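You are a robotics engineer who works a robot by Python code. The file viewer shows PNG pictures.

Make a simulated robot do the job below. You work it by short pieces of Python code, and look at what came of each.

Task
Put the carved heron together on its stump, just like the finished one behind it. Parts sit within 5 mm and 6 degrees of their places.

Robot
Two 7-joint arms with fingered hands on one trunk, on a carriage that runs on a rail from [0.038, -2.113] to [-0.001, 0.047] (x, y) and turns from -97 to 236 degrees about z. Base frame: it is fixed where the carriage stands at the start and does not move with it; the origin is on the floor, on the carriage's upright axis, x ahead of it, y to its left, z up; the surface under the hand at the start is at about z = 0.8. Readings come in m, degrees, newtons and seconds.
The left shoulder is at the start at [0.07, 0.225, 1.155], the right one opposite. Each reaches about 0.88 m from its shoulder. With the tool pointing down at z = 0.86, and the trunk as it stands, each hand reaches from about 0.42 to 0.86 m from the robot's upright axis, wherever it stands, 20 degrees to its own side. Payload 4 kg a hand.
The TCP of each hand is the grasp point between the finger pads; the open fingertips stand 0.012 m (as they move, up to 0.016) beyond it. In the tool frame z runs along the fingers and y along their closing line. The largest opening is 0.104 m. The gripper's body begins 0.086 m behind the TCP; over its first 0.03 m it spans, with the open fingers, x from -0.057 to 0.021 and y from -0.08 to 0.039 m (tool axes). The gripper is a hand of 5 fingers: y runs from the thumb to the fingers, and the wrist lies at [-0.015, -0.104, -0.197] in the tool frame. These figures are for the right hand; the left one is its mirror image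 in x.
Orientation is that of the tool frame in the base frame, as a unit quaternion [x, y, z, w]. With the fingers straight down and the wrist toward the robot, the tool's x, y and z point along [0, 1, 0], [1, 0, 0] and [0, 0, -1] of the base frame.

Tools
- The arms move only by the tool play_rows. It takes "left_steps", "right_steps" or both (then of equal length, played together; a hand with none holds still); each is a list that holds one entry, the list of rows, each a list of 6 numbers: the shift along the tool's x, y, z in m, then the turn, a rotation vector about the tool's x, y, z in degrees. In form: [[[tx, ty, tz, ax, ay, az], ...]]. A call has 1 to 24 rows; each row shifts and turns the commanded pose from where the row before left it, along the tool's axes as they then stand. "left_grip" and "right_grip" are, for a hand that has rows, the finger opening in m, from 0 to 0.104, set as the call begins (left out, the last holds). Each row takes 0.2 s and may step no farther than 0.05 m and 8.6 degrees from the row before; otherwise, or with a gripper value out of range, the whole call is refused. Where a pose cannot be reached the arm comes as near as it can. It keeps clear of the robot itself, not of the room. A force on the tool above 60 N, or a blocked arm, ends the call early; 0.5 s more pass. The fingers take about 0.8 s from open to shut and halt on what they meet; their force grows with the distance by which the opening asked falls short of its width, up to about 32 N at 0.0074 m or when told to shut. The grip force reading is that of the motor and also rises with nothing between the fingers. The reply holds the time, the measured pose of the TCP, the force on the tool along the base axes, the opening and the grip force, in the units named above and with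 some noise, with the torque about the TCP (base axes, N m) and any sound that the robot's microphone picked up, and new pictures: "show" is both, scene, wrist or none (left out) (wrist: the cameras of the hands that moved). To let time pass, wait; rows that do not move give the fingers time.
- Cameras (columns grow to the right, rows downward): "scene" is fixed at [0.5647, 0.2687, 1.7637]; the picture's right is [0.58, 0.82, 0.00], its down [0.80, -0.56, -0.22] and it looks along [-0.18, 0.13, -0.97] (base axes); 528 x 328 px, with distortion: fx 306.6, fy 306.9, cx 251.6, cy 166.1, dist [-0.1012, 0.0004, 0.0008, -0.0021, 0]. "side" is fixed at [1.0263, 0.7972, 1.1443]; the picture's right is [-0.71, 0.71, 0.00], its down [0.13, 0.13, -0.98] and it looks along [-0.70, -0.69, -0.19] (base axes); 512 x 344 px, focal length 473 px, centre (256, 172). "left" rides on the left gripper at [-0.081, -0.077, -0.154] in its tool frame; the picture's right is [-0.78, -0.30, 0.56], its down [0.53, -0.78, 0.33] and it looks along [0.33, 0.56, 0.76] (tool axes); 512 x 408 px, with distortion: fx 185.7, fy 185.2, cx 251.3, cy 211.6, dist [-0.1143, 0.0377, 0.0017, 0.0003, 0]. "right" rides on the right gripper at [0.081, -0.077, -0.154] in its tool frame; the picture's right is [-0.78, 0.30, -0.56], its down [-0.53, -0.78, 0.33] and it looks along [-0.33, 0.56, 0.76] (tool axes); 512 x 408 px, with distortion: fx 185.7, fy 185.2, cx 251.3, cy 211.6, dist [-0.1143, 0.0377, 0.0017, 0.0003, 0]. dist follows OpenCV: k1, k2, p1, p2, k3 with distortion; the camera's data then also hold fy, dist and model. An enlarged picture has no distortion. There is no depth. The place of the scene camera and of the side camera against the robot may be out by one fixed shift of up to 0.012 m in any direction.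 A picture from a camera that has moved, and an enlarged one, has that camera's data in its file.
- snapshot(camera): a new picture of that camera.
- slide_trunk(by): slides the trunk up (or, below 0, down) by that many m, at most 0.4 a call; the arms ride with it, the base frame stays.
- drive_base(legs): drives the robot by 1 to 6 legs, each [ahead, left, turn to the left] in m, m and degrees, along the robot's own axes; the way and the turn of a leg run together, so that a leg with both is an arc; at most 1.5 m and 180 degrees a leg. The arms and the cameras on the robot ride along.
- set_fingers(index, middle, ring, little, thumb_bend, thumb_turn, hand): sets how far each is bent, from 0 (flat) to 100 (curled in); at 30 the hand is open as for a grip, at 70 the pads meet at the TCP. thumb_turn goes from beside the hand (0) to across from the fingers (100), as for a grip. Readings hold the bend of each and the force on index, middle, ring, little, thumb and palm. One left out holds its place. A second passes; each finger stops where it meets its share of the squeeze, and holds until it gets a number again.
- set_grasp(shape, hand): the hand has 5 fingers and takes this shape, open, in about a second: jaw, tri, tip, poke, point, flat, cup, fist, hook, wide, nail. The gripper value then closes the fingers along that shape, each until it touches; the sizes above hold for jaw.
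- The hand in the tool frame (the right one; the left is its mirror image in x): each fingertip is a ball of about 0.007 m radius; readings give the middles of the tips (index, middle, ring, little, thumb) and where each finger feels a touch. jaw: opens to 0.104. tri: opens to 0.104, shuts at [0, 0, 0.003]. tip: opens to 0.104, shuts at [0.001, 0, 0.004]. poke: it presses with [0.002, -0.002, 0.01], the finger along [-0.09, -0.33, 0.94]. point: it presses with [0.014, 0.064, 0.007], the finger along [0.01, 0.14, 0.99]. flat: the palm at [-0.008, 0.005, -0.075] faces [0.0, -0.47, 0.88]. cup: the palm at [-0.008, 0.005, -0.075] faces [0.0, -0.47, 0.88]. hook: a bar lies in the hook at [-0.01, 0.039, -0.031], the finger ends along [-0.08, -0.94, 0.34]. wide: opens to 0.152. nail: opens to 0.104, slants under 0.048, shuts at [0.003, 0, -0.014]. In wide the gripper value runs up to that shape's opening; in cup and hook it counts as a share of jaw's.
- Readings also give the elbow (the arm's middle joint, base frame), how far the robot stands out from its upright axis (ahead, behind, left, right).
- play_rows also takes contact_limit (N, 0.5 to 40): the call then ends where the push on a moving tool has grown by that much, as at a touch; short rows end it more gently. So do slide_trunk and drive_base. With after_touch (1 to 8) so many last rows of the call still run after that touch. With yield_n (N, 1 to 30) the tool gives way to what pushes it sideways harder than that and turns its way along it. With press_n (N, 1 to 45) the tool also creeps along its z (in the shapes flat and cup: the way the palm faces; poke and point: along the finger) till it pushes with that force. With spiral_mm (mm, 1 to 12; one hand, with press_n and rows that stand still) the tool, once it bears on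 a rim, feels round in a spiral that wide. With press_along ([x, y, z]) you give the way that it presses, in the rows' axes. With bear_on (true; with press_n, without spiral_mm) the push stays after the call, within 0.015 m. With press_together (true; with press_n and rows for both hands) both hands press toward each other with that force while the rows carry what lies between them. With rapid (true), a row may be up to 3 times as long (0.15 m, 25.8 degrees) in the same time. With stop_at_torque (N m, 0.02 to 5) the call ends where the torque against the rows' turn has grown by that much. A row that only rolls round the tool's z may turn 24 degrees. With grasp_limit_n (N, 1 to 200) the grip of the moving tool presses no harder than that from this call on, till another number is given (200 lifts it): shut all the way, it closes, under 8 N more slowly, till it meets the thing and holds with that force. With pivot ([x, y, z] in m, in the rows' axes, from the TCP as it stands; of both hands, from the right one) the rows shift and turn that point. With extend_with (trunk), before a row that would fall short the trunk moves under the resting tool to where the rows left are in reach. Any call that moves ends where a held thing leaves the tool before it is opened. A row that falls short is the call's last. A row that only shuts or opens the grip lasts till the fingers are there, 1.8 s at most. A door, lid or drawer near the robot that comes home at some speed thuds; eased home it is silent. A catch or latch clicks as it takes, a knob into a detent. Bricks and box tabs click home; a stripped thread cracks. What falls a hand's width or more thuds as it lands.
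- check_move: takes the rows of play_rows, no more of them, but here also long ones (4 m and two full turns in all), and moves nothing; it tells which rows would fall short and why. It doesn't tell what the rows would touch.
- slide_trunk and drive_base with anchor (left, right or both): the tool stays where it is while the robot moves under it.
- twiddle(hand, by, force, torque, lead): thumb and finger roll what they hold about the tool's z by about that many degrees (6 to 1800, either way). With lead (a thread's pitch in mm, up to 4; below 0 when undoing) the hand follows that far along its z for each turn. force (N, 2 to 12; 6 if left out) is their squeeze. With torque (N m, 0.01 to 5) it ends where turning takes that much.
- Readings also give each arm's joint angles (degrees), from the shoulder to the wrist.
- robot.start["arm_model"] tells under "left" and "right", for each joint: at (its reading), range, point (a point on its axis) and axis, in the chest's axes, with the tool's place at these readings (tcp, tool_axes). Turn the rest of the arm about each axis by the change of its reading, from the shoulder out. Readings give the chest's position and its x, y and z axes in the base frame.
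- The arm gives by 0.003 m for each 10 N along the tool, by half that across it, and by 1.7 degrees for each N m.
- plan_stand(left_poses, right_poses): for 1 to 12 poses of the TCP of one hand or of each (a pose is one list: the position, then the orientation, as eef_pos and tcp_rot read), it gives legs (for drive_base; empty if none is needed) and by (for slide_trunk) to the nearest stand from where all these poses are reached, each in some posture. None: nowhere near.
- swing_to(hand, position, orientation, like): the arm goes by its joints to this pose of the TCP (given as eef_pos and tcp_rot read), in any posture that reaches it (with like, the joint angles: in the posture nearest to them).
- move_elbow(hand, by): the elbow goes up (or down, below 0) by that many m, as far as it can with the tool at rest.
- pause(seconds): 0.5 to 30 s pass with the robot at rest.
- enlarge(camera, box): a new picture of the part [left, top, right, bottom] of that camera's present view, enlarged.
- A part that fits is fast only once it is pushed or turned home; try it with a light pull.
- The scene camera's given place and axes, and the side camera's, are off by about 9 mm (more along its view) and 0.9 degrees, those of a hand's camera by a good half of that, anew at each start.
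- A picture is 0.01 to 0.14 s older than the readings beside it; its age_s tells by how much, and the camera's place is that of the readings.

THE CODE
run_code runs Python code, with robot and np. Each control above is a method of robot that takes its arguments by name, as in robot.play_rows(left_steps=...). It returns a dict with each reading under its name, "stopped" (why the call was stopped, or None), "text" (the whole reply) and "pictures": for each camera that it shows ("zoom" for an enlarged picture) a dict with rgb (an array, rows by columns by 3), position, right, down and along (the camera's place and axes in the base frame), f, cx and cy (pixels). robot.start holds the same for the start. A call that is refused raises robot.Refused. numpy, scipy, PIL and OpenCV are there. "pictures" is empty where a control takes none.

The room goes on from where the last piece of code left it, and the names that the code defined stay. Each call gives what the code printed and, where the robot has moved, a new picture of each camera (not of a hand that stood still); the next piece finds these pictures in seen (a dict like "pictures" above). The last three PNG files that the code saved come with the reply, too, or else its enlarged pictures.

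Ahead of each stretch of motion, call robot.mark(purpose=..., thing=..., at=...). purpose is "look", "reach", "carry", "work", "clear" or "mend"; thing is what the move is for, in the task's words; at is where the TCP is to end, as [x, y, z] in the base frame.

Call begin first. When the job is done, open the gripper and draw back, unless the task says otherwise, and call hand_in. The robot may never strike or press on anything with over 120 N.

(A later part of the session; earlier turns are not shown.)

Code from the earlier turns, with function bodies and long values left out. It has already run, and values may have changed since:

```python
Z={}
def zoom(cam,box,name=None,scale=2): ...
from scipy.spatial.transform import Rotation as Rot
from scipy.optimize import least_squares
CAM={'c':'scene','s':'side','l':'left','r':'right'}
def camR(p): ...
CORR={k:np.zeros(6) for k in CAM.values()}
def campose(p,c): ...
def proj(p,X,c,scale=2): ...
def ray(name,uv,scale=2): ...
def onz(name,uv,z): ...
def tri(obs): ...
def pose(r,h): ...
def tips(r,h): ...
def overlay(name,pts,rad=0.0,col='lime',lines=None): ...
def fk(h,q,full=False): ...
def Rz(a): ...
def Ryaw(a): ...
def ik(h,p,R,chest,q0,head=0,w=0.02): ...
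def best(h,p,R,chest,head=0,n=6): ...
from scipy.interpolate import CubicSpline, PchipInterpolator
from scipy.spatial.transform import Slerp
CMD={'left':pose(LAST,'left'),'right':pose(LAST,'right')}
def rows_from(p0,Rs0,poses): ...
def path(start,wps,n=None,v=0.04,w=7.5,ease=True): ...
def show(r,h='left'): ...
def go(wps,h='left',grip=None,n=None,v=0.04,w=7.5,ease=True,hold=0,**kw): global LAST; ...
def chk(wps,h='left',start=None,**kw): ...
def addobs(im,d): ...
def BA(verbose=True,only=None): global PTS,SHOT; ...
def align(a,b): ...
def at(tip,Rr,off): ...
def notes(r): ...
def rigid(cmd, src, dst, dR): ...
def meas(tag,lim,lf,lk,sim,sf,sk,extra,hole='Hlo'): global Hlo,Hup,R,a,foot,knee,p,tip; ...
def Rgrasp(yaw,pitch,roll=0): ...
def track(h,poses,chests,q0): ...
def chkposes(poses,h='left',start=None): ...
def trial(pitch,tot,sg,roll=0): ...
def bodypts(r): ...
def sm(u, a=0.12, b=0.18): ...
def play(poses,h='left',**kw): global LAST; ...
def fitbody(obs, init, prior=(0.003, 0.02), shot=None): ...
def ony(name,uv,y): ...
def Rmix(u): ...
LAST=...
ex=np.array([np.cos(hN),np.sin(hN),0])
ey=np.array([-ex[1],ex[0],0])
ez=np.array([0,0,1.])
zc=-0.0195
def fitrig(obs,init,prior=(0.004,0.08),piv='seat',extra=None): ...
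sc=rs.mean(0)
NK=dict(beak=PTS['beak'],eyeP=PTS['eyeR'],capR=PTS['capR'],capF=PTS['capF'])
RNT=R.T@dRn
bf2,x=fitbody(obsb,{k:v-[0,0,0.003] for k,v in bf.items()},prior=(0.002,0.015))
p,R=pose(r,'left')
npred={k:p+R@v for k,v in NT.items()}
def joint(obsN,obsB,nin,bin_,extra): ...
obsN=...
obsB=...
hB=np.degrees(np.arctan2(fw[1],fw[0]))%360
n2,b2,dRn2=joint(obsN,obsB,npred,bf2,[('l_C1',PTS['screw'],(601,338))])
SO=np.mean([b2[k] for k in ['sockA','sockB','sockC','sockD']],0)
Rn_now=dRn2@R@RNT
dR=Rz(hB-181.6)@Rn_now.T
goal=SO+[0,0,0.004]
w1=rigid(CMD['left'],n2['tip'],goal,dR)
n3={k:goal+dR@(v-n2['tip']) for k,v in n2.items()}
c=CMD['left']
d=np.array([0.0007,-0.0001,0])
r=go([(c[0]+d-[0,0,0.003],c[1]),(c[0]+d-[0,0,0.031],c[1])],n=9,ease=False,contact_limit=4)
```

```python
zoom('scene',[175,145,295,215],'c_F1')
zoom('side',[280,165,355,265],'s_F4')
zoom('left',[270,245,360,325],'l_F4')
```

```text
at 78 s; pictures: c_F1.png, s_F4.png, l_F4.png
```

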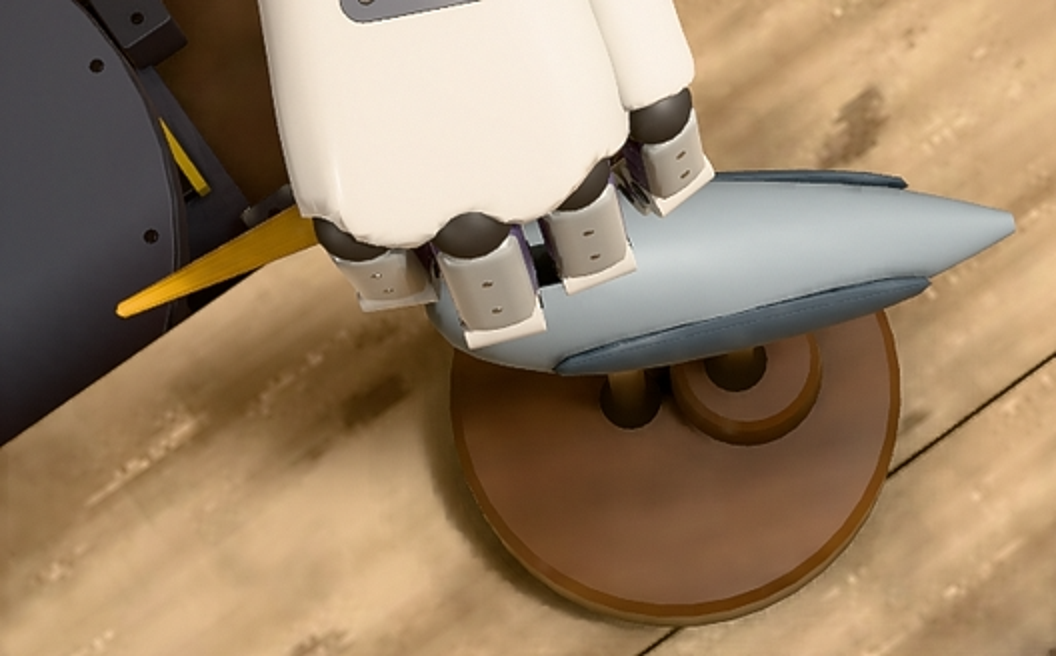

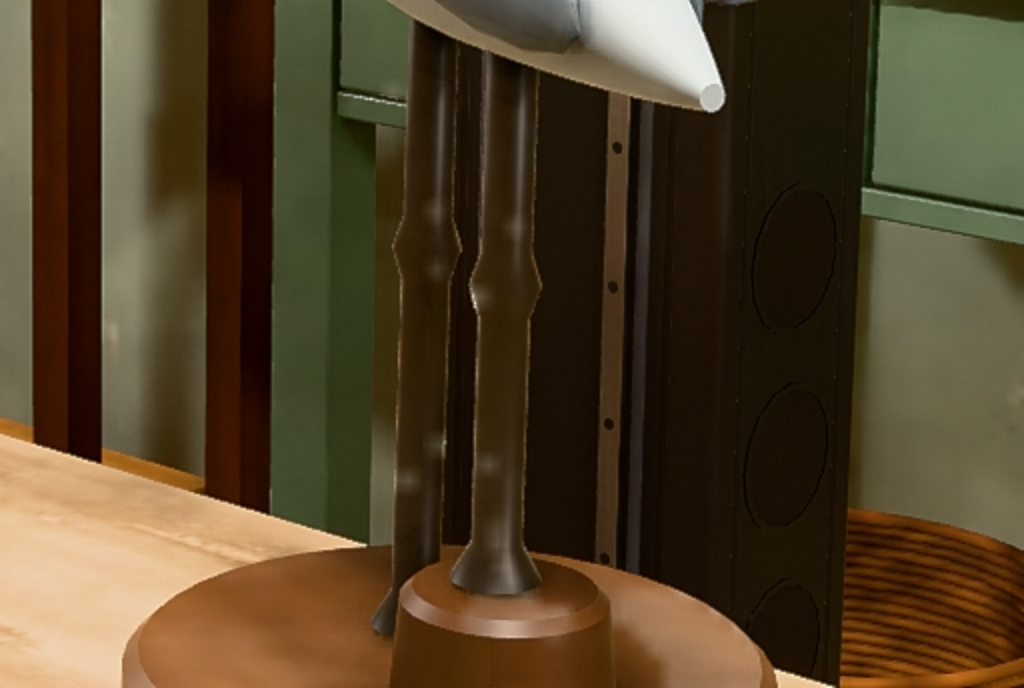

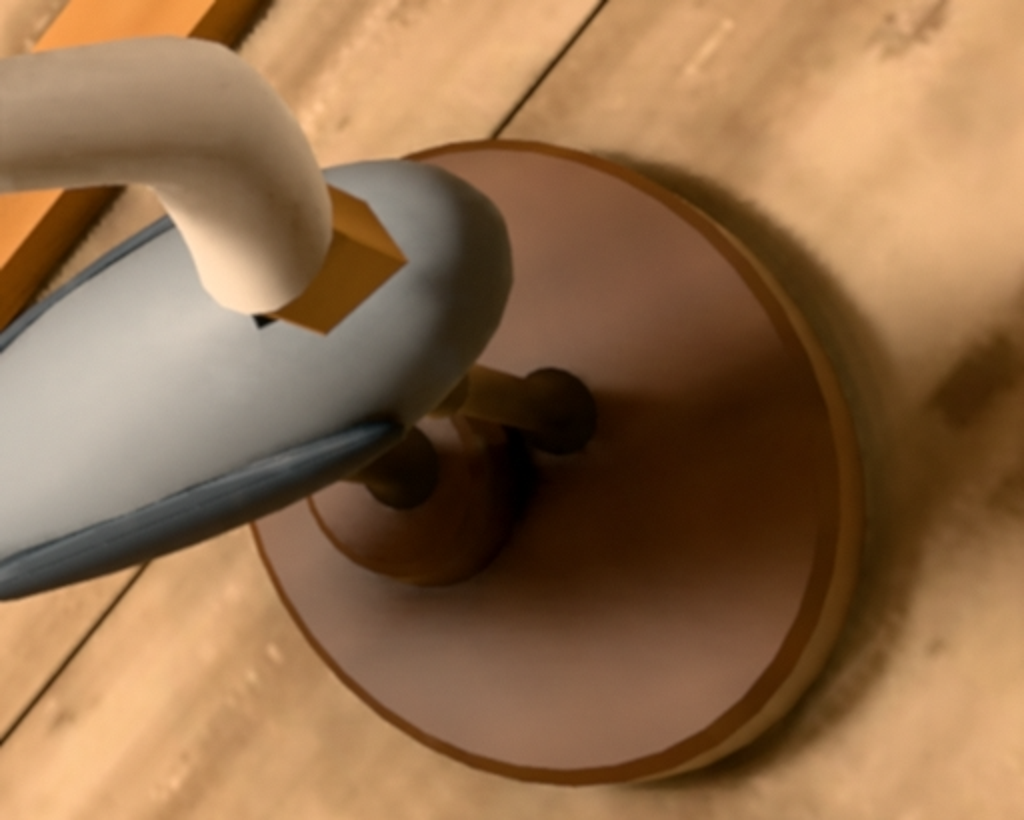

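```python
# refine the wing tips on the body model from the earlier scene picture (same height)
for k,uv in {'wNF':(555,452),'wNR':(930,349),'wFR':(903,253)}.items(): b2[k]=onz('c_C1',uv,b2[k][2])
b2['wFF']=onz('c_z2',(497,183),b2['wFF'][2])
# tenon corners at their true size
for k,(a_,b_) in dict(tFP=(1,-1),tRP=(-1,-1),tRM=(-1,1),tFM=(1,1)).items(): NK[k]=sc+ex*0.0088*a_+ey*0.0058*b_+ez*zc
def neckat(seat,Rn): return {k:seat+Rn@(v-NK['seat']) for k,v in NK.items()}
def joint(obsN,obsB,nin,bin_,extra,pn=(0.01,0.2),pb=(0.004,0.04)):
    cN=nin['seat']; cB=np.mean([bin_[k] for k in ['sockA','sockB','sockC','sockD']],0)
    PN=lambda x,k: cN+x[:3]+Rot.from_rotvec(x[3:6]).as_matrix()@(nin[k]-cN)
    PB=lambda x,k: cB+x[6:9]+Rot.from_rotvec(x[9:12]).as_matrix()@(bin_[k]-cB)
    def wgt(im): return 1/max(2.0,Z[im]['f']/1500*1.5)
    def res(x):
        cc=lambda im: CORR[CAM[im[0]]]+(x[12:18] if im[0]=='l' else 0)
        o=[(proj(Z[im],PN(x,k),cc(im))-np.array(uv))*wgt(im) for (im,k),uv in obsN.items()]
        o+=[(proj(Z[im],PB(x,k),cc(im))-np.array(uv))*wgt(im) for (im,k),uv in obsB.items()]
        o+=[(proj(Z[im],X,cc(im))-np.array(uv))*wgt(im) for (im,X,uv) in extra]
        o+=[[(PB(x,'h1')[2]-0.994)/0.0005,(PB(x,'h2')[2]-0.994)/0.0005]]
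        return np.concatenate(o+[x[:3]/pn[0],x[3:6]/pn[1],x[6:9]/pb[0],x[9:12]/pb[1],x[12:15]/0.001,x[15:18]/0.003])
    s_=least_squares(res,np.zeros(18),x_scale=0.01,loss='soft_l1',f_scale=2); x=s_.x
    print('neck',x[:3]*1000,np.degrees(x[3:6]),'body',x[6:9]*1000,np.degrees(x[9:12]),'shot',x[12:15]*1000,np.degrees(x[15:]),'\nres',np.round(res(x)[:-18],1))
    return {k:PN(x,k) for k in nin},{k:PB(x,k) for k in bin_},Rot.from_rotvec(x[3:6]).as_matrix(),Rot.from_rotvec(x[9:12]).as_matrix()
Rnom=Rz(hB-181.6)
nin=neckat(SO+[-0.005,0,0.04],Rnom)
obsN={('l_F1','beak'):(663,141),('s_F3','beak'):(141,416),('c_F1','beak'):(121,310),('l_F1','eyeP'):(382,428),
 ('l_E2','tFM'):(597,371),('l_E2','tFP'):(676,482),('l_E2','tRP'):(525,617),('s_E2','tFM'):(417,230),('s_E2','tRM'):(549,257),('s_E2','tRP'):(650,232)}
obsB={('s_F0','tail'):(784,551),('c_F1','tail'):(1012,219),('l_E2','sockC'):(401,607),('s_E2','sockA'):(415,494),('s_E2','sockD'):(517,501),('c_F1','wNF'):(553,366),('c_F1','wNR'):(932,282),('c_F1','wFR'):(908,186)}
n4,b4,dn,db=joint(obsN,obsB,nin,b2,[('l_F1',PTS['screw'],(678,372)),('l_F4',PTS['LfootS'],(556,411))])
SO4=np.mean([b4[k] for k in ['sockA','sockB','sockC','sockD']],0)
fwd=np.array([np.cos(np.radians(hB)),np.sin(np.radians(hB)),0]); lft=np.array([-fwd[1],fwd[0],0]); Bx=np.array([fwd,lft,[0,0,1]])
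print('socket',SO4,'h',b4['h1'],b4['h2'],'tip',n4['tip'],'tip off (fwd,left,up)',Bx@(n4['tip']-SO4))
print('body roll,pitch,yaw',Bx@np.degrees(Rot.from_matrix(db).as_rotvec()),'neck',Bx@np.degrees(Rot.from_matrix(dn).as_rotvec()))
p,R=pose(LAST,'left'); print({k:R.T@(v-p) for k,v in n4.items() if k in ['capF','capR','eyeP','beak','tip']})
```

```text
neck [-11.2444  -5.9147   0.4633] [-3.5546  9.2849 11.259 ] body [-5.1922  3.3817  0.1591] [-0.6044 -1.4607 -2.3028] shot [-0.3561 -1.6307 -0.9703] [-0.0736 -0.0263  0.0334] 
res [ 0.2 -0.2  0.2 -0.6 -0.3 -0.5 -0.3 -0.9 -0.3 -0.6  0.1 -0.8  0.   1.4 -0.2 -0.1  0.4  0.9  0.6  1.   0.8  0.4  0.4  1.1  0.2  0.5 -0.5 -0.5 -1.4  0.6 -0.5
  0.2  0.  -0.1  0.4 -0.1  0.2  0.1 -0.2 -0.1  0.7  0.6]
socket [0.4213 0.3058 1.0632] h [0.4298 0.324  0.9944] [0.4448 0.359  0.9943] tip [0.4068 0.2947 1.0814] tip off (fwd,left,up) [ 0.0154 -0.0098  0.0181]
body roll,pitch,yaw [ 1.5797 -0.0577 -2.3028] neck [-7.465  -6.5664 11.259 ]
{'beak': array([-0.069 ,  0.0187, -0.0158]), 'eyeP': array([-0.0087, -0.0026, -0.0236]), 'capR': array([ 0.0316, -0.003 , -0.0228]), 'capF': array([-0.0109,  0.008 , -0.0278]), 'tip': array([-0.0017, -0.0249,  0.1208])}
at 78 s; pictures: none, as the robot has not moved
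```

```python
robot.mark(purpose='mend',thing='neck',at=[0.418,0.293,1.165])
dR=db@dn.T
goal=SO4+[0,0,0.008]
CMD['left']=(p.copy(),R.copy())
w1=rigid(CMD['left'],n4['tip'],goal,dR); print(w1[0])
n5={k:goal+dR@(v-n4['tip']) for k,v in n4.items()}
_=chk([w1,(w1[0]-[0,0,0.05],w1[1])],n=10)
r=go([w1],n=6,hold=1); notes(r)
sk=[b4[k] for k in ['sockA','sockB','sockC','sockD']]
zoom('left',[190,160,340,300],'l_G1'); zoom('scene',[175,145,295,215],'c_G1'); zoom('side',[262,0,332,52],'s_G3')
zoom('left',[272,245,322,290],'l_G2'); zoom('side',[277,100,327,135],'s_G2')
overlay('l_G2',list(n5.values())+sk); overlay('s_G2',list(n5.values())+sk); overlay('l_G1',list(n5.values()))
```

```text
[0.4128 0.2941 1.1937]
10 every row is in reach
left fingertips at the last pose, as now bent (base frame): [[0.414, 0.286, 1.141], [0.423, 0.298, 1.143], [0.433, 0.313, 1.148], [0.44, 0.325, 1.162], [0.409, 0.296, 1.142]]
t 80.4 stopped None pos [0.4128 0.2941 1.1934] rot err vs cmd [ 0.06 -0.2  -0.14] cmd [0.4128 0.2941 1.1937]
  F [0.3, 1.0, -0.1] T [0.01, 0.02, 0.01] gap 0.0031 gf 5.0 ff [0.3, 0.2, 0.2, 0.0, 0.0, 0.0]
  q [11.3, 99.4, 27.7, 125.4, 110.6, -66.7, 4.5] elbow [0.0764, 0.5591, 1.2221] chest [-0.0013, 0.0003, 1.1562]
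["left joints allow a turn about the tool's z of: [180.0, -160.0]", 'trunk travel left (down, up): [-0.651, 0.289]'] [[-0.0057, 0.0057, 0.0032], [0.0102, 0.0051, 0.0029], [0.0284, 0.0023, 0.0005], [0.043, 0.0044, -0.0125], [-0.0015, -0.0058, 0.0008]] None None
at 80 s; pictures: scene, left, side, l_G2.png, s_G2.png, l_G1.png
```

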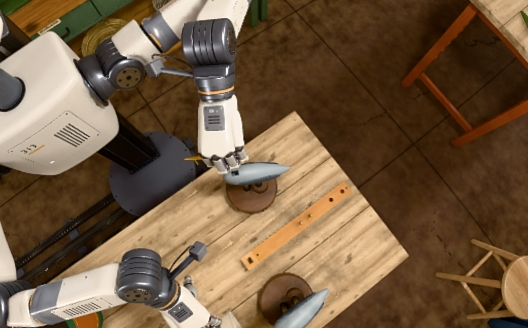

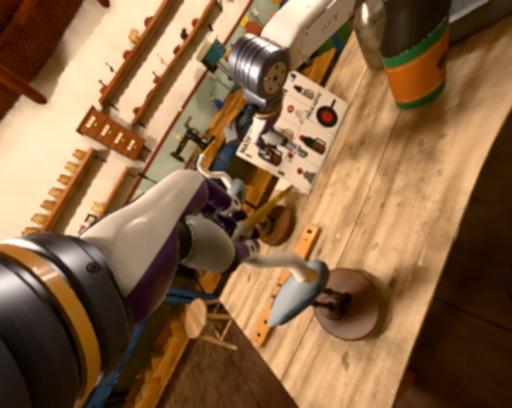

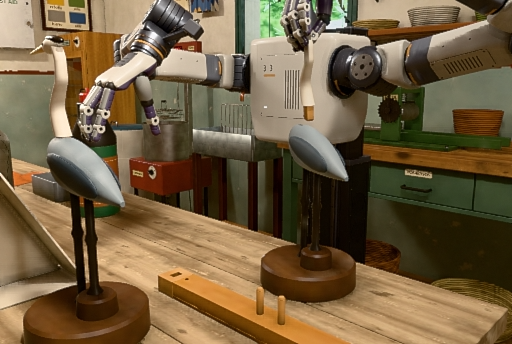

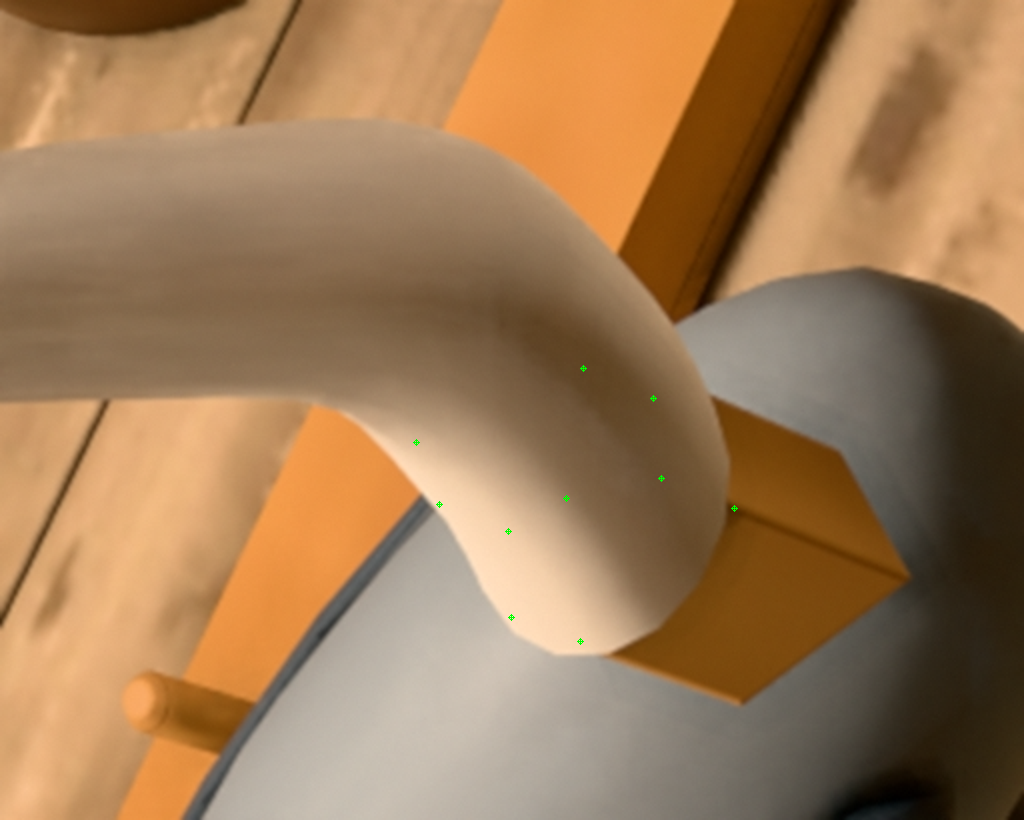

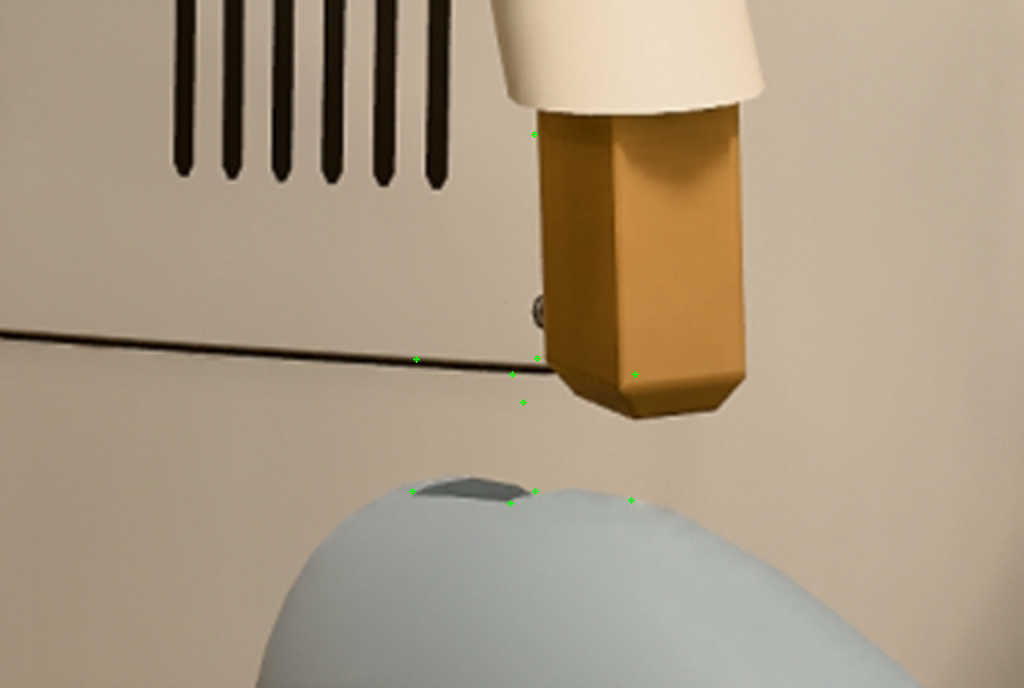

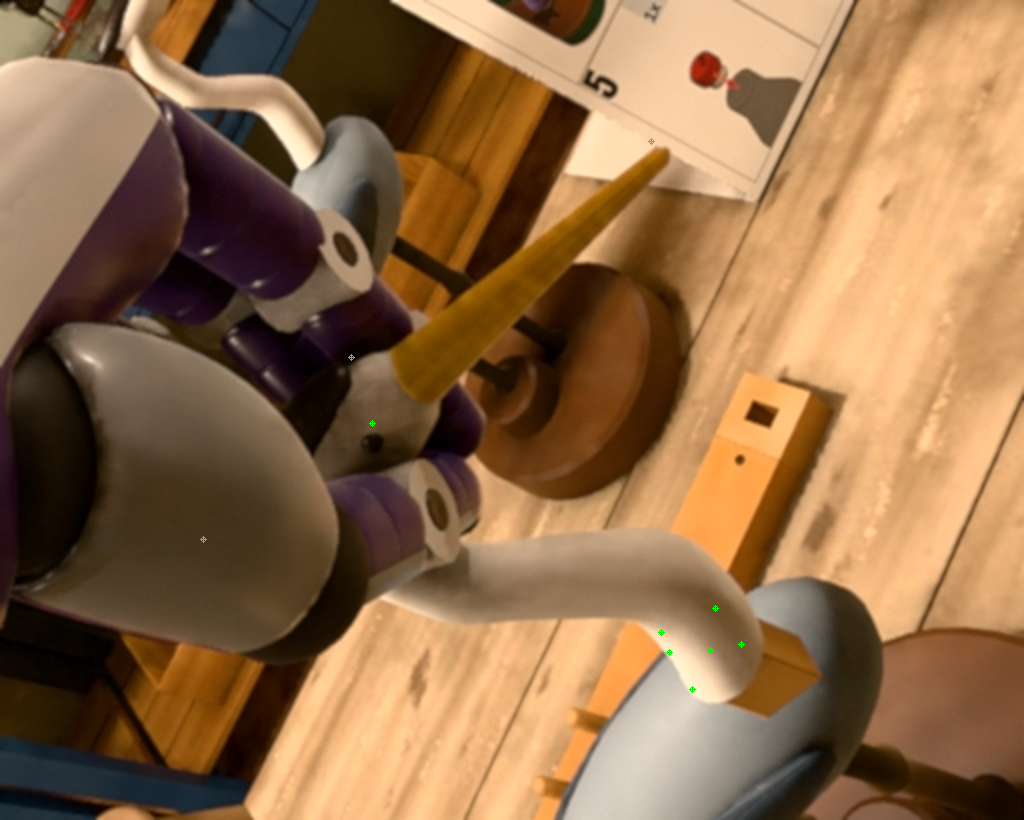

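```python
overlay('c_G1',[n5['beak']]); overlay('s_G3',[n5['beak']])
zoom('side',[262,10,352,135],'s_G1')
t,d=ray('s_model_up',(290,245)); print(t,d)
Z['c_full']=seen['scene']; Z['s_full']=seen['side']
print('flask',tri({'c_full':(85*2,318*2),'s_full':(100*2,205*2)}))
print('left cam',seen['left']['position'])
```

```text
[1.0322 0.8108 1.1377] [-0.4208 -0.907  -0.0175]
flask [ 0.4837 -0.3115  0.8211]
left cam [0.2655 0.2756 1.3169]
at 80 s; pictures: c_G1.png, s_G3.png, s_G1.png
```

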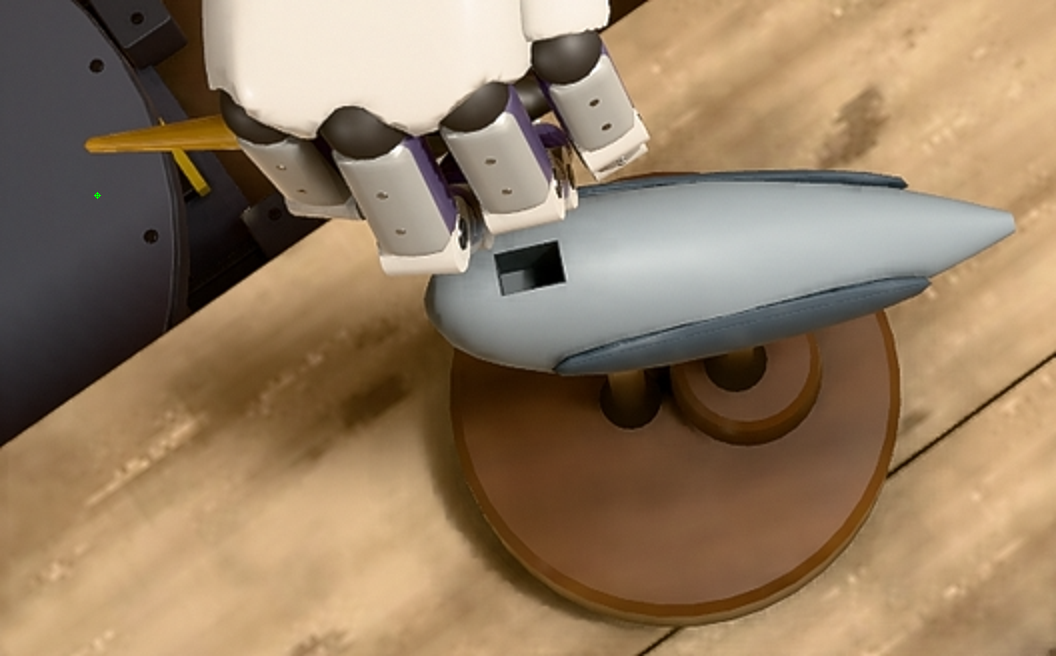

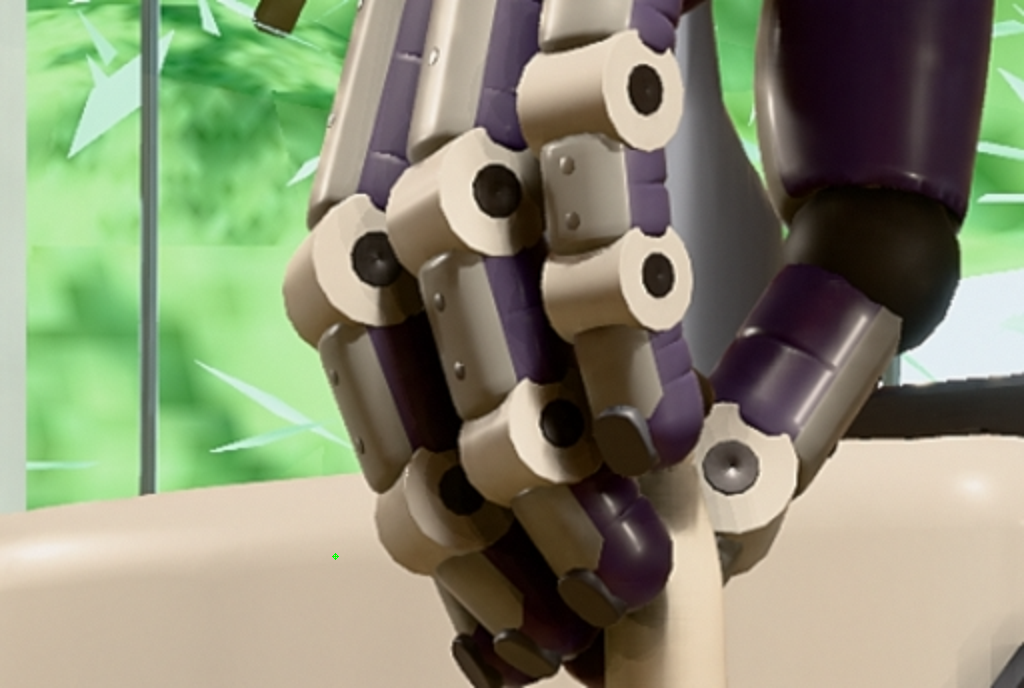

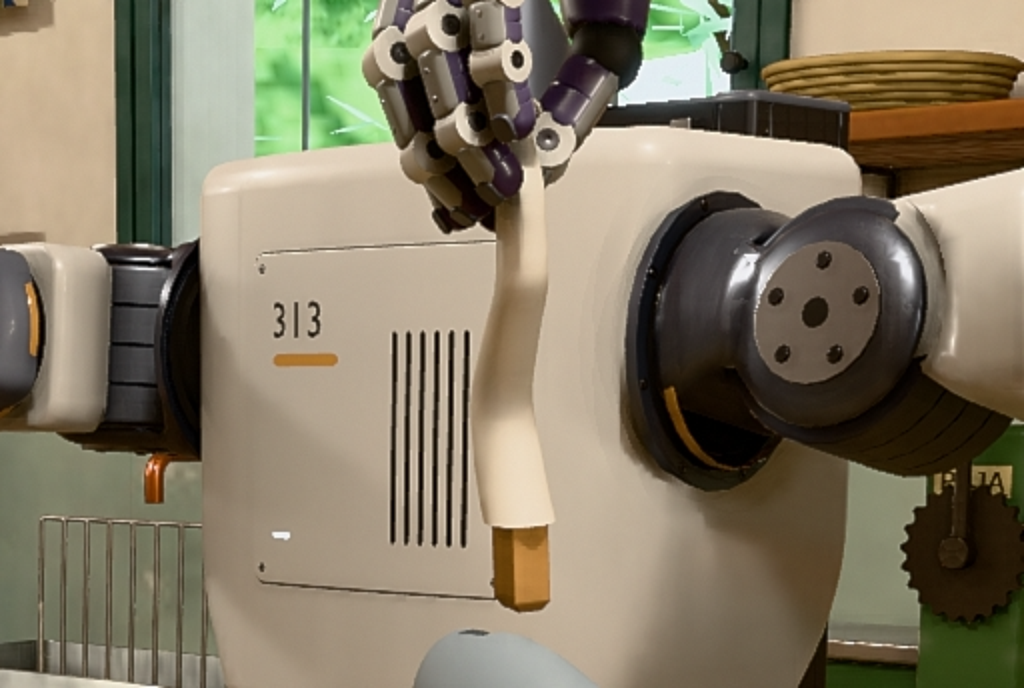

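```python
obsN={('l_G1','beak'):(665,153),('c_G1','beak'):(87,146),('l_G1','eyeP'):(372,443),
 ('l_G2','tFM'):(838,450),('l_G2','tFP'):(910,577),('l_G2','tRP'):(742,704),('s_G2','tFM'):(547,364),('s_G2','tRM'):(620,392),('s_G2','tRP'):(746,377)}
obsB={('s_F0','tail'):(784,551),('c_G1','tail'):(1012,219),('s_G2','sockA'):(415,494),('s_G2','sockD'):(517,501),('c_G1','wNF'):(553,366),('c_G1','wNR'):(932,282),('c_G1','wFR'):(908,186),
 ('c_G1','sockB'):(495,253),('c_G1','sockA'):(502,295),('c_G1','sockC'):(558,240),('c_G1','sockD'):(566,283)}
n6,b6,dn,db=joint(obsN,obsB,neckat(SO+[-0.02,-0.005,0.03],Rnom),b2,[('l_G1',PTS['screw'],(739,460))])
SO6=np.mean([b6[k] for k in ['sockA','sockB','sockC','sockD']],0)
print('socket',SO6,'tip off (fwd,left,up)',Bx@(n6['tip']-SO6))
print('body roll,pitch,yaw',Bx@np.degrees(Rot.from_matrix(db).as_rotvec()),'neck',Bx@np.degrees(Rot.from_matrix(dn).as_rotvec()))
Rn6=dn@Rnom
# shaft centre line from the first side picture, on the neck's mid plane
cl=[]
for uv in [(359,570),(372,530),(388,470),(394,420),(378,380),(350,330),(329,295),(327,240),(328,190)]:
    X=ony('s_neck',uv,0.2070); cl.append([(X-sc)@ex,(X-sc)[2]])
print(np.array(cl))
def shaft(h,seat,Rn):
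    a_=np.array(cl); return seat+Rn@(ex*np.interp(h,a_[:,1],a_[:,0])+ez*h)
G=shaft(0.056,n6['seat'],Rn6); print('grip point',G,'beak',n6['beak'],'left tips',tips(LAST,'left'))
overlay('s_G1',[shaft(h,n6['seat'],Rn6) for h in np.arange(0.005,0.1,0.01)]); overlay('l_G1',[shaft(h,n6['seat'],Rn6) for h in np.arange(0.005,0.1,0.01)])
```

```text
neck [-3.7258  5.2977 -1.2269] [-2.9969  6.9631 -8.4367] body [-5.5404  3.3161 -0.0146] [-0.7377 -2.0456 -2.1525] shot [-0.8142 -0.3532  0.12  ] [-0.0934  0.0458  0.0394] 
res [-0.2  0.3 -0.3 -0.9 -0.1 -1.2 -0.3 -0.2 -0.6 -0.4  0.9  1.  -0.6 -0.9  0.1  0.8  0.1  0.7  0.7  0.2  0.2  1.1 -0.1 -0.3 -0.9  0.8 -0.7  0.1 -0.1 -0.1  0.1
 -0.1 -0.2  0.3  0.3 -0.1 -0.   0.1  0.2 -1.3  0.6 -0.   0.5  0.4]
socket [0.421  0.3057 1.0631] tip off (fwd,left,up) [ 0.011  -0.0183  0.0065]
body roll,pitch,yaw [ 2.1745  0.0211 -2.1525] neck [-5.4829 -5.2348 -8.4367]
[[ 0.0012  0.004 ]
 [ 0.0055  0.0132]
 [ 0.0109  0.0275]
 [ 0.0132  0.0399]
 [ 0.0088  0.0515]
 [ 0.0011  0.0662]
 [-0.0046  0.0765]
 [-0.0045  0.0903]
 [-0.0037  0.1026]]
grip point [0.4067 0.2994 1.148 ] beak [0.3742 0.2324 1.2095] left tips [[0.4147 0.2861 1.1907]
 [0.4234 0.2992 1.193 ]
 [0.4313 0.3155 1.1972]
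 [0.4383 0.3261 1.2122]
 [0.4076 0.2964 1.1912]]
at 80 s; pictures: s_G1.png, l_G1.png
```

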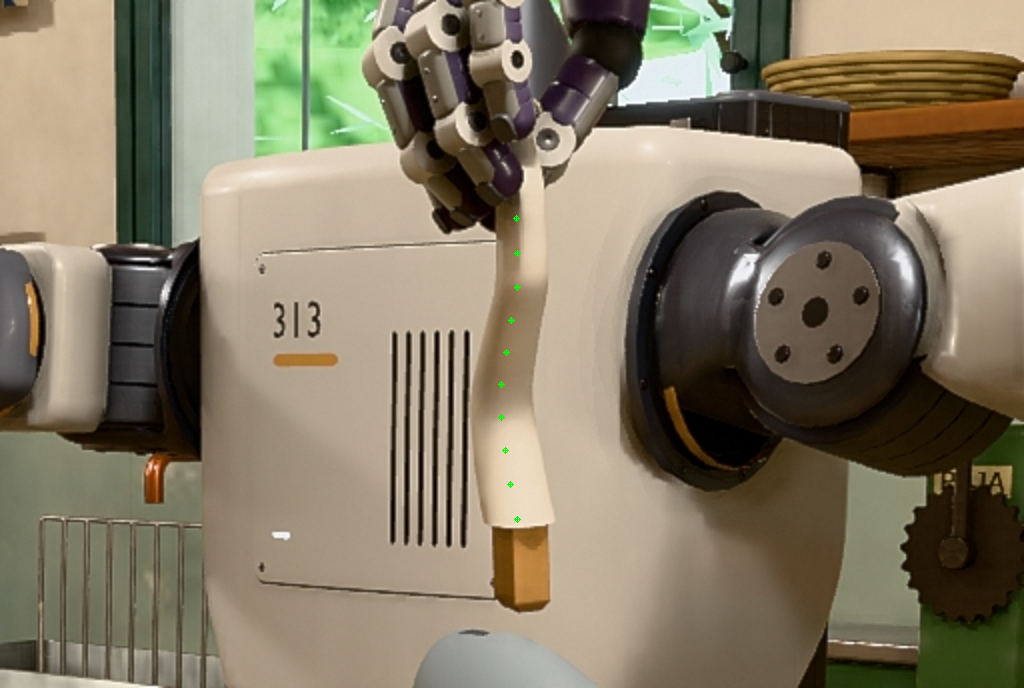

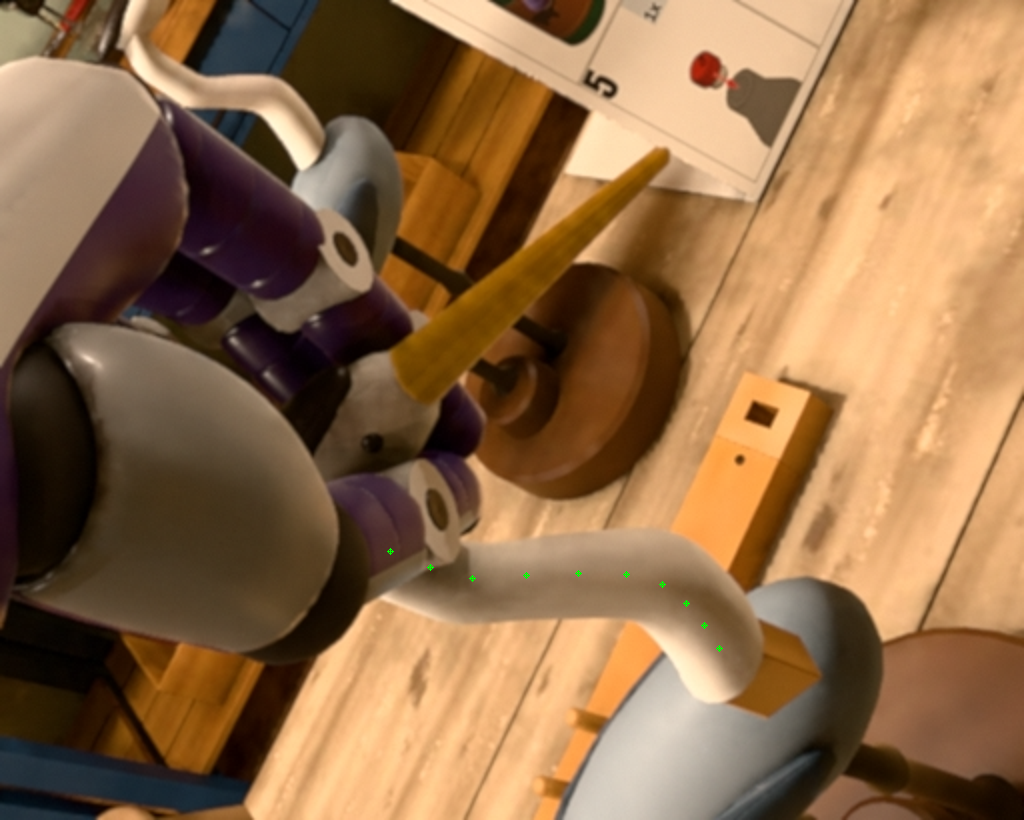

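```python
Rrel=np.array([ez,ey,-ex]).T
RR=Rn6@Rrel; pR=G-RR@np.array([0.001,0,0.0035])
CMD['right']=pose(LAST,'right'); c=CMD['right']
pre=pR-RR[:,2]*0.045
sl=Slerp([0,1],Rot.from_matrix([c[1],RR]))
f=PchipInterpolator([0,0.35,0.7,1],np.array([c[0],[0.50,0.085,1.08],[0.385,0.165,1.128],pre]))
s=sm(np.arange(1,17)/16)
wayR=[(f(x),sl(min(1,x*1.08)).as_matrix()) for x in s]
rows=np.array(rows_from(*c,wayR)); print(len(rows),np.linalg.norm(rows[:,:3],axis=1).max(),np.linalg.norm(rows[:,3:],axis=1).max(),pre,pR)
Rfin=db@Rnom; Gf=shaft(0.056,SO6,Rfin); RRf=Rfin@Rrel; pRf=Gf-RRf@np.array([0.001,0,0.0035])
_=chkposes(wayR+[(pR,RR),(pRf+[0,0,0.03],RRf),(pRf,RRf)],h='right')
o=track('right',wayR+[(pR,RR)],[np.array([0,0,1.156])]*17,np.array(LAST['right_joint angles']))
for (q,e,er,m),(pp,Rp) in list(zip(o,wayR+[(pR,RR)]))[::2]:
    T_,R_,P_=fk('right',q,True); print(np.round(q),round(m),'elbow',P_[3]+[0,0,1.156],'wrist',P_[5]+[0,0,1.156],'cam',pp+Rp@np.array([0.081,-0.077,-0.154]))
```

```text
16 0.037199577434380134 7.071934386193544 [0.3835 0.257  1.1517] [0.4049 0.2963 1.1473]
19 right hand would fall short: row 19 (row 19: the arm would meet the robot's body; short by 0.029 m and 0.0 degrees; another posture of the arm reaches the last pose; with extend_with the robot looks for a place from which the rows are in reach)
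right fingertips at the last pose, as now bent (base frame): [[0.469, 0.278, 1.126], [0.471, 0.278, 1.109], [0.47, 0.274, 1.092], [0.462, 0.257, 1.077], [0.361, 0.321, 1.116]]
[ 109.    6. -100.   81. -107.   75. -100.] 29 elbow [ 0.3929 -0.2399  1.2635] wrist [0.5064 0.0594 1.2463] cam [0.5353 0.1564 1.2062]
[ 111.   13.  -99.   97. -111.   72.  -80.] 36 elbow [ 0.3843 -0.2836  1.2734] wrist [0.4504 0.0287 1.2443] cam [0.4873 0.1295 1.2262]
[ 113.   19.  -99.  113. -118.   70.  -58.] 31 elbow [ 0.3729 -0.316   1.2823] wrist [0.3873 0.001  1.2368] cam [0.4319 0.1    1.2438]
[ 117.   19. -100.  126. -127.   71.  -32.] 18 elbow [ 0.3627 -0.3186  1.3029] wrist [ 0.3184 -0.0105  1.2259] cam [0.3692 0.0805 1.2572]
[ 126.    9. -102.  133. -132.   76.   -1.] 11 elbow [ 0.3454 -0.2598  1.3533] wrist [0.2459 0.0113 1.2142] cam [0.301  0.0885 1.2674]
[ 132.   -2. -104.  131. -137.   81.   22.] 13 elbow [ 0.3261 -0.1911  1.378 ] wrist [0.2127 0.0461 1.1945] cam [0.2699 0.1047 1.2662]
[ 131.  -13. -105.  124. -141.   89.   38.] 10 elbow [ 0.319  -0.1293  1.3677] wrist [0.2001 0.0926 1.1692] cam [0.2571 0.1287 1.2545]
[ 128.  -18. -103.  118. -143.   92.   38.] 5 elbow [ 0.3223 -0.1014  1.3485] wrist [0.1968 0.1292 1.1646] cam [0.2532 0.158  1.2531]
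[ 121.  -21. -102.  107. -148.   90.   30.] 2 elbow [ 0.3385 -0.0832  1.3103] wrist [0.2183 0.1738 1.1611] cam [0.2746 0.2025 1.2495]
at 80 s; pictures: scene, side
```

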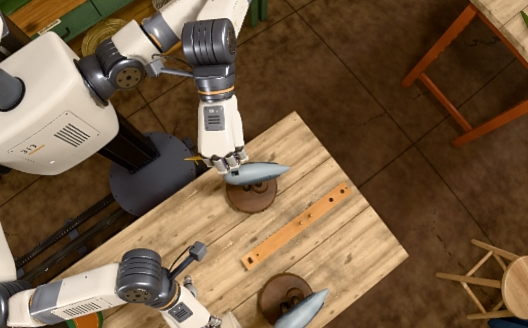

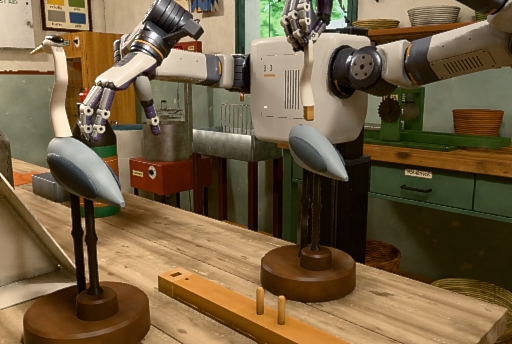

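```python
aloc=ez-0.5*ex; aloc/=np.linalg.norm(aloc)
def planR(ang,test=True):
    Rr=Rot.from_rotvec(aloc*np.radians(ang)).as_matrix()@Rrel
    RR=Rn6@Rr; pR=G-RR@np.array([0.001,0,0.0035]); pre=pR-RR[:,2]*0.045
    sl=Slerp([0,1],Rot.from_matrix([c[1],RR]))
    f=PchipInterpolator([0,0.35,0.7,1],np.array([c[0],[0.52,0.10,1.08],[0.425,0.175,1.128],pre]))
    way=[(f(x),sl(min(1,x*1.08)).as_matrix()) for x in sm(np.arange(1,17)/16)]
    RRf=Rfin@Rr; pRf=Gf-RRf@np.array([0.001,0,0.0035])
    if test:
        print(ang,'pre',pre,'wrist',pR+RR@np.array([-0.015,-0.104,-0.197]),pRf+RRf@np.array([-0.015,-0.104,-0.197]),'tool z',RR[:,2],'x',RR[:,0])
        chkposes(way+[(pR,RR),(pRf+[0,0,0.03],RRf),(pRf+[0,0,0.01],RRf),(pRf-[0,0,0.01],RRf),(pRf-[0,0,0.01]+[0.006,0,0],RRf),(pRf-RRf[:,2]*0.1,RRf)],h='right')
    return way,pR,RR,Rr
for ang in [15,25,35]: planR(ang)
```

```text
15 pre [0.3937 0.2527 1.15  ] wrist [0.2528 0.1346 1.1679] [0.2811 0.1192 1.1101] tool z [ 0.2634  0.9627 -0.0612] x [ 0.231  -0.0014  0.973 ]
22 right hand would fall short: row 19, 20, 21, 22 (row 19: the arm would meet the robot's body; short by 0.021 m and 2.0 degrees; another posture of the arm reaches the last pose; with extend_with the robot looks for a place from which the rows are in reach)
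right fingertips at the last pose, as now bent (base frame): [[0.458, 0.192, 1.119], [0.457, 0.193, 1.102], [0.455, 0.19, 1.085], [0.449, 0.171, 1.07], [0.342, 0.209, 1.122]]
25 pre [0.4008 0.2513 1.148 ] wrist [0.2802 0.1127 1.1684] [0.3104 0.1005 1.1144] tool z [ 0.1161  0.993  -0.0199] x [ 0.3046 -0.0165  0.9523]
22 right hand would fall short: row 18, 19, 20, 21, 22 (row 18: joint 5 at its end (1 is at the shoulder); short by 0.008 m and 10.0 degrees; another posture of the arm reaches the last pose; with extend_with the robot looks for a place from which the rows are in reach)
right fingertips at the last pose, as now bent (base frame): [[0.474, 0.2, 1.112], [0.472, 0.201, 1.095], [0.469, 0.198, 1.079], [0.465, 0.179, 1.063], [0.357, 0.199, 1.124]]
35 pre [0.4078 0.251  1.1455] wrist [0.3105 0.0952 1.1657] [0.3425 0.0865 1.116 ] tool z [-0.0303  0.999   0.0334] x [ 0.3778 -0.0195  0.9257]
22 right hand would fall short: row 18, 19, 20, 21, 22 (row 18: joint 5 at its end (1 is at the shoulder); short by 0.009 m and 11.0 degrees; another posture of the arm reaches the last pose; with extend_with the robot looks for a place from which the rows are in reach)
right fingertips at the last pose, as now bent (base frame): [[0.488, 0.21, 1.105], [0.485, 0.212, 1.088], [0.481, 0.208, 1.071], [0.479, 0.189, 1.056], [0.374, 0.191, 1.125]]
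at 80 s; pictures: scene, side
```

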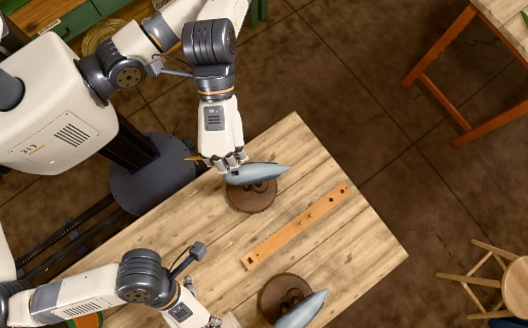

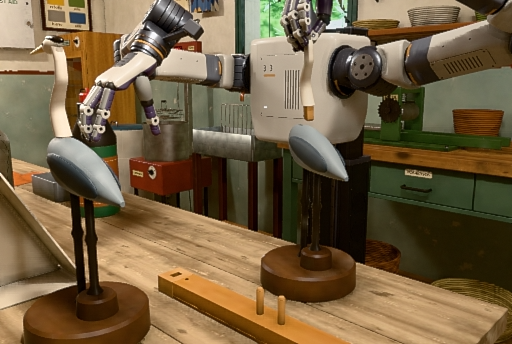

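```python
ch=np.array([0,0,1.156]); qR=np.array(LAST['right_joint angles'])
for ang in [15,25]:
    way,pR,RR,Rr=planR(ang,False); RRf=Rfin@Rr; pRf=Gf-RRf@np.array([0.001,0,0.0035])
    for nm,(pp,Rp) in {'pre':(pR-RR[:,2]*0.07,RR),'grasp':(pR,RR),'final':(pRf,RRf)}.items():
        for q0 in [[60,10,-45,115,0,-60,-120],[85,15,-75,115,10,-70,-150],[85,15,-75,115,10,-70,160],[40,0,-40,115,0,-60,-90]]:
            q,e,er,m=ik('right',pp,Rp,ch,np.array(q0,float))
            if e<1 and er<1: print(ang,nm,np.round(q),round(m),'elbow',np.round(fk('right',q,True)[2][3]+ch,2))
```

```text
15 pre [ 128.   -6. -107.  126.   26.  -76. -136.] 17 elbow [ 0.34 -0.17  1.36]
15 pre [ 128.   -6. -107.  126.   26.  -76. -136.] 17 elbow [ 0.34 -0.17  1.36]
15 pre [ 50. -11. -66. 126.  -8. -91. 142.] 12 elbow [ 0.33 -0.14  0.95]
15 pre [ 128.   -6. -107.  126.   26.  -76. -136.] 17 elbow [ 0.34 -0.17  1.36]
15 grasp [ 121.  -13. -105.  112.   26.  -73. -144.] 10 elbow [ 0.35 -0.13  1.32]
15 grasp [ 121.  -13. -105.  112.   26.  -73. -144.] 10 elbow [ 0.35 -0.13  1.32]
15 grasp [ 57. -16. -70. 112.  -7. -85. 150.] 7 elbow [ 0.34 -0.11  0.98]
15 grasp [ 121.  -13. -105.  112.   26.  -73. -144.] 10 elbow [ 0.35 -0.13  1.32]
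15 final [ 111.  -11. -111.  111.    4.  -72. -145.] 12 elbow [ 0.38 -0.14  1.27]
15 final [ 111.  -11. -111.  111.    4.  -72. -145.] 12 elbow [ 0.38 -0.14  1.27]
15 final [ 45. -11. -69. 111. -15. -65. 140.] 12 elbow [ 0.31 -0.14  0.93]
15 final [ 111.  -11. -111.  111.    4.  -72. -145.] 12 elbow [ 0.38 -0.14  1.27]
25 pre [ 125.    1. -111.  126.   16.  -62. -133.] 18 elbow [ 0.35 -0.21  1.35]
25 pre [ 125.    1. -111.  126.   16.  -62. -133.] 18 elbow [ 0.35 -0.21  1.35]
25 pre [ 47.  -7. -59. 126.   4. -81. 139.] 16 elbow [ 0.32 -0.17  0.93]
25 pre [ 125.    1. -111.  126.   16.  -62. -133.] 18 elbow [ 0.35 -0.21  1.35]
25 grasp [ 121.   -8. -107.  113.   20.  -61. -138.] 15 elbow [ 0.36 -0.16  1.32]
25 grasp [ 121.   -8. -107.  113.   20.  -61. -138.] 15 elbow [ 0.36 -0.16  1.32]
25 grasp [ 54. -13. -66. 113.   1. -76. 147.] 10 elbow [ 0.34 -0.13  0.97]
25 grasp [ 121.   -8. -107.  113.   20.  -61. -138.] 15 elbow [ 0.36 -0.16  1.32]
25 final [ 111.   -6. -113.  111.   -1.  -59. -139.] 17 elbow [ 0.39 -0.17  1.27]
25 final [ 111.   -6. -113.  111.   -1.  -59. -139.] 17 elbow [ 0.39 -0.17  1.27]
25 final [ 45.  -8. -65. 111.  -2. -57. 136.] 15 elbow [ 0.31 -0.16  0.93]
25 final [ 111.   -6. -113.  111.   -1.  -59. -139.] 17 elbow [ 0.39 -0.17  1.27]
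at 80 s; pictures: none, as the robot has not moved
```

```python
way,pR,RR,Rr=planR(20,False); RRf=Rfin@Rr; pRf=Gf-RRf@np.array([0.001,0,0.0035])
stage=pR-RR[:,2]*0.10+[0.02,0,0]
qs,e,er,m=ik('right',stage,RR,ch,np.array([120,0,-108,126,16,-62,-133.]))
print(stage,np.round(qs),e,er,m)
for u_ in np.linspace(0,1,11):
    q=qR+(qs-qR)*u_; T_,R_,P_=fk('right',q,True); T_=T_+ch
    ln=c[0]+(stage-c[0])*np.clip((T_-c[0])@(stage-c[0])/np.sum((stage-c[0])**2),0,1)
    print(round(u_,1),'tcp',np.round(T_,3),'off line',round(np.linalg.norm(T_-ln),3),'index',np.round(T_+R_@[0,0.06,0],3),'thumb',np.round(T_+R_@[0,-0.06,0],3),'cam',np.round(T_+R_@np.array([0.081,-0.077,-0.154]),3),'wrist',np.round(P_[5]+ch,3))
```

```text
[0.4068 0.1979 1.1514] [ 128.    3. -113.  129.   18.  -66. -134.] 0.006275672645601131 0.0009965196560913253 14.527561773372696
0.0 tcp [0.62  0.08  1.048] off line 0.001 index [0.68  0.08  1.048] thumb [0.56  0.08  1.048] cam [0.543 0.161 1.202] wrist [0.515 0.065 1.245]
0.1 tcp [0.557 0.156 1.054] off line 0.048 index [0.614 0.174 1.05 ] thumb [0.5   0.138 1.057] cam [0.478 0.183 1.225] wrist [0.484 0.077 1.25 ]
0.2 tcp [0.479 0.214 1.069] off line 0.074 index [0.53  0.246 1.064] thumb [0.428 0.182 1.074] cam [0.42  0.19  1.248] wrist [0.453 0.086 1.25 ]
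0.3 tcp [0.4   0.252 1.094] off line 0.08 index [0.444 0.293 1.089] thumb [0.356 0.212 1.098] cam [0.375 0.186 1.27 ] wrist [0.423 0.091 1.247]
0.4 tcp [0.334 0.275 1.126] off line 0.109 index [0.374 0.32  1.123] thumb [0.295 0.23  1.13 ] cam [0.345 0.176 1.288] wrist [0.395 0.092 1.24 ]
0.5 tcp [0.292 0.288 1.161] off line 0.146 index [0.33  0.333 1.158] thumb [0.253 0.242 1.164] cam [0.329 0.163 1.3  ] wrist [0.368 0.089 1.231]
0.6 tcp [0.276 0.294 1.19 ] off line 0.167 index [0.318 0.337 1.186] thumb [0.234 0.251 1.193] cam [0.323 0.149 1.304] wrist [0.344 0.083 1.22 ]
0.7 tcp [0.287 0.294 1.205] off line 0.162 index [0.335 0.33  1.198] thumb [0.24  0.259 1.211] cam [0.324 0.133 1.299] wrist [0.322 0.073 1.208]
0.8 tcp [0.319 0.283 1.201] off line 0.132 index [0.373 0.307 1.19 ] thumb [0.266 0.259 1.212] cam [0.328 0.113 1.287] wrist [0.301 0.06  1.196]
0.9 tcp [0.363 0.253 1.181] off line 0.076 index [0.42  0.261 1.165] thumb [0.305 0.245 1.196] cam [0.329 0.089 1.272] wrist [0.283 0.044 1.184]
1.0 tcp [0.407 0.198 1.151] off line 0.0 index [0.463 0.186 1.136] thumb [0.35  0.21  1.167] cam [0.326 0.061 1.256] wrist [0.267 0.025 1.173]
at 80 s; pictures: none, as the robot has not moved
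```

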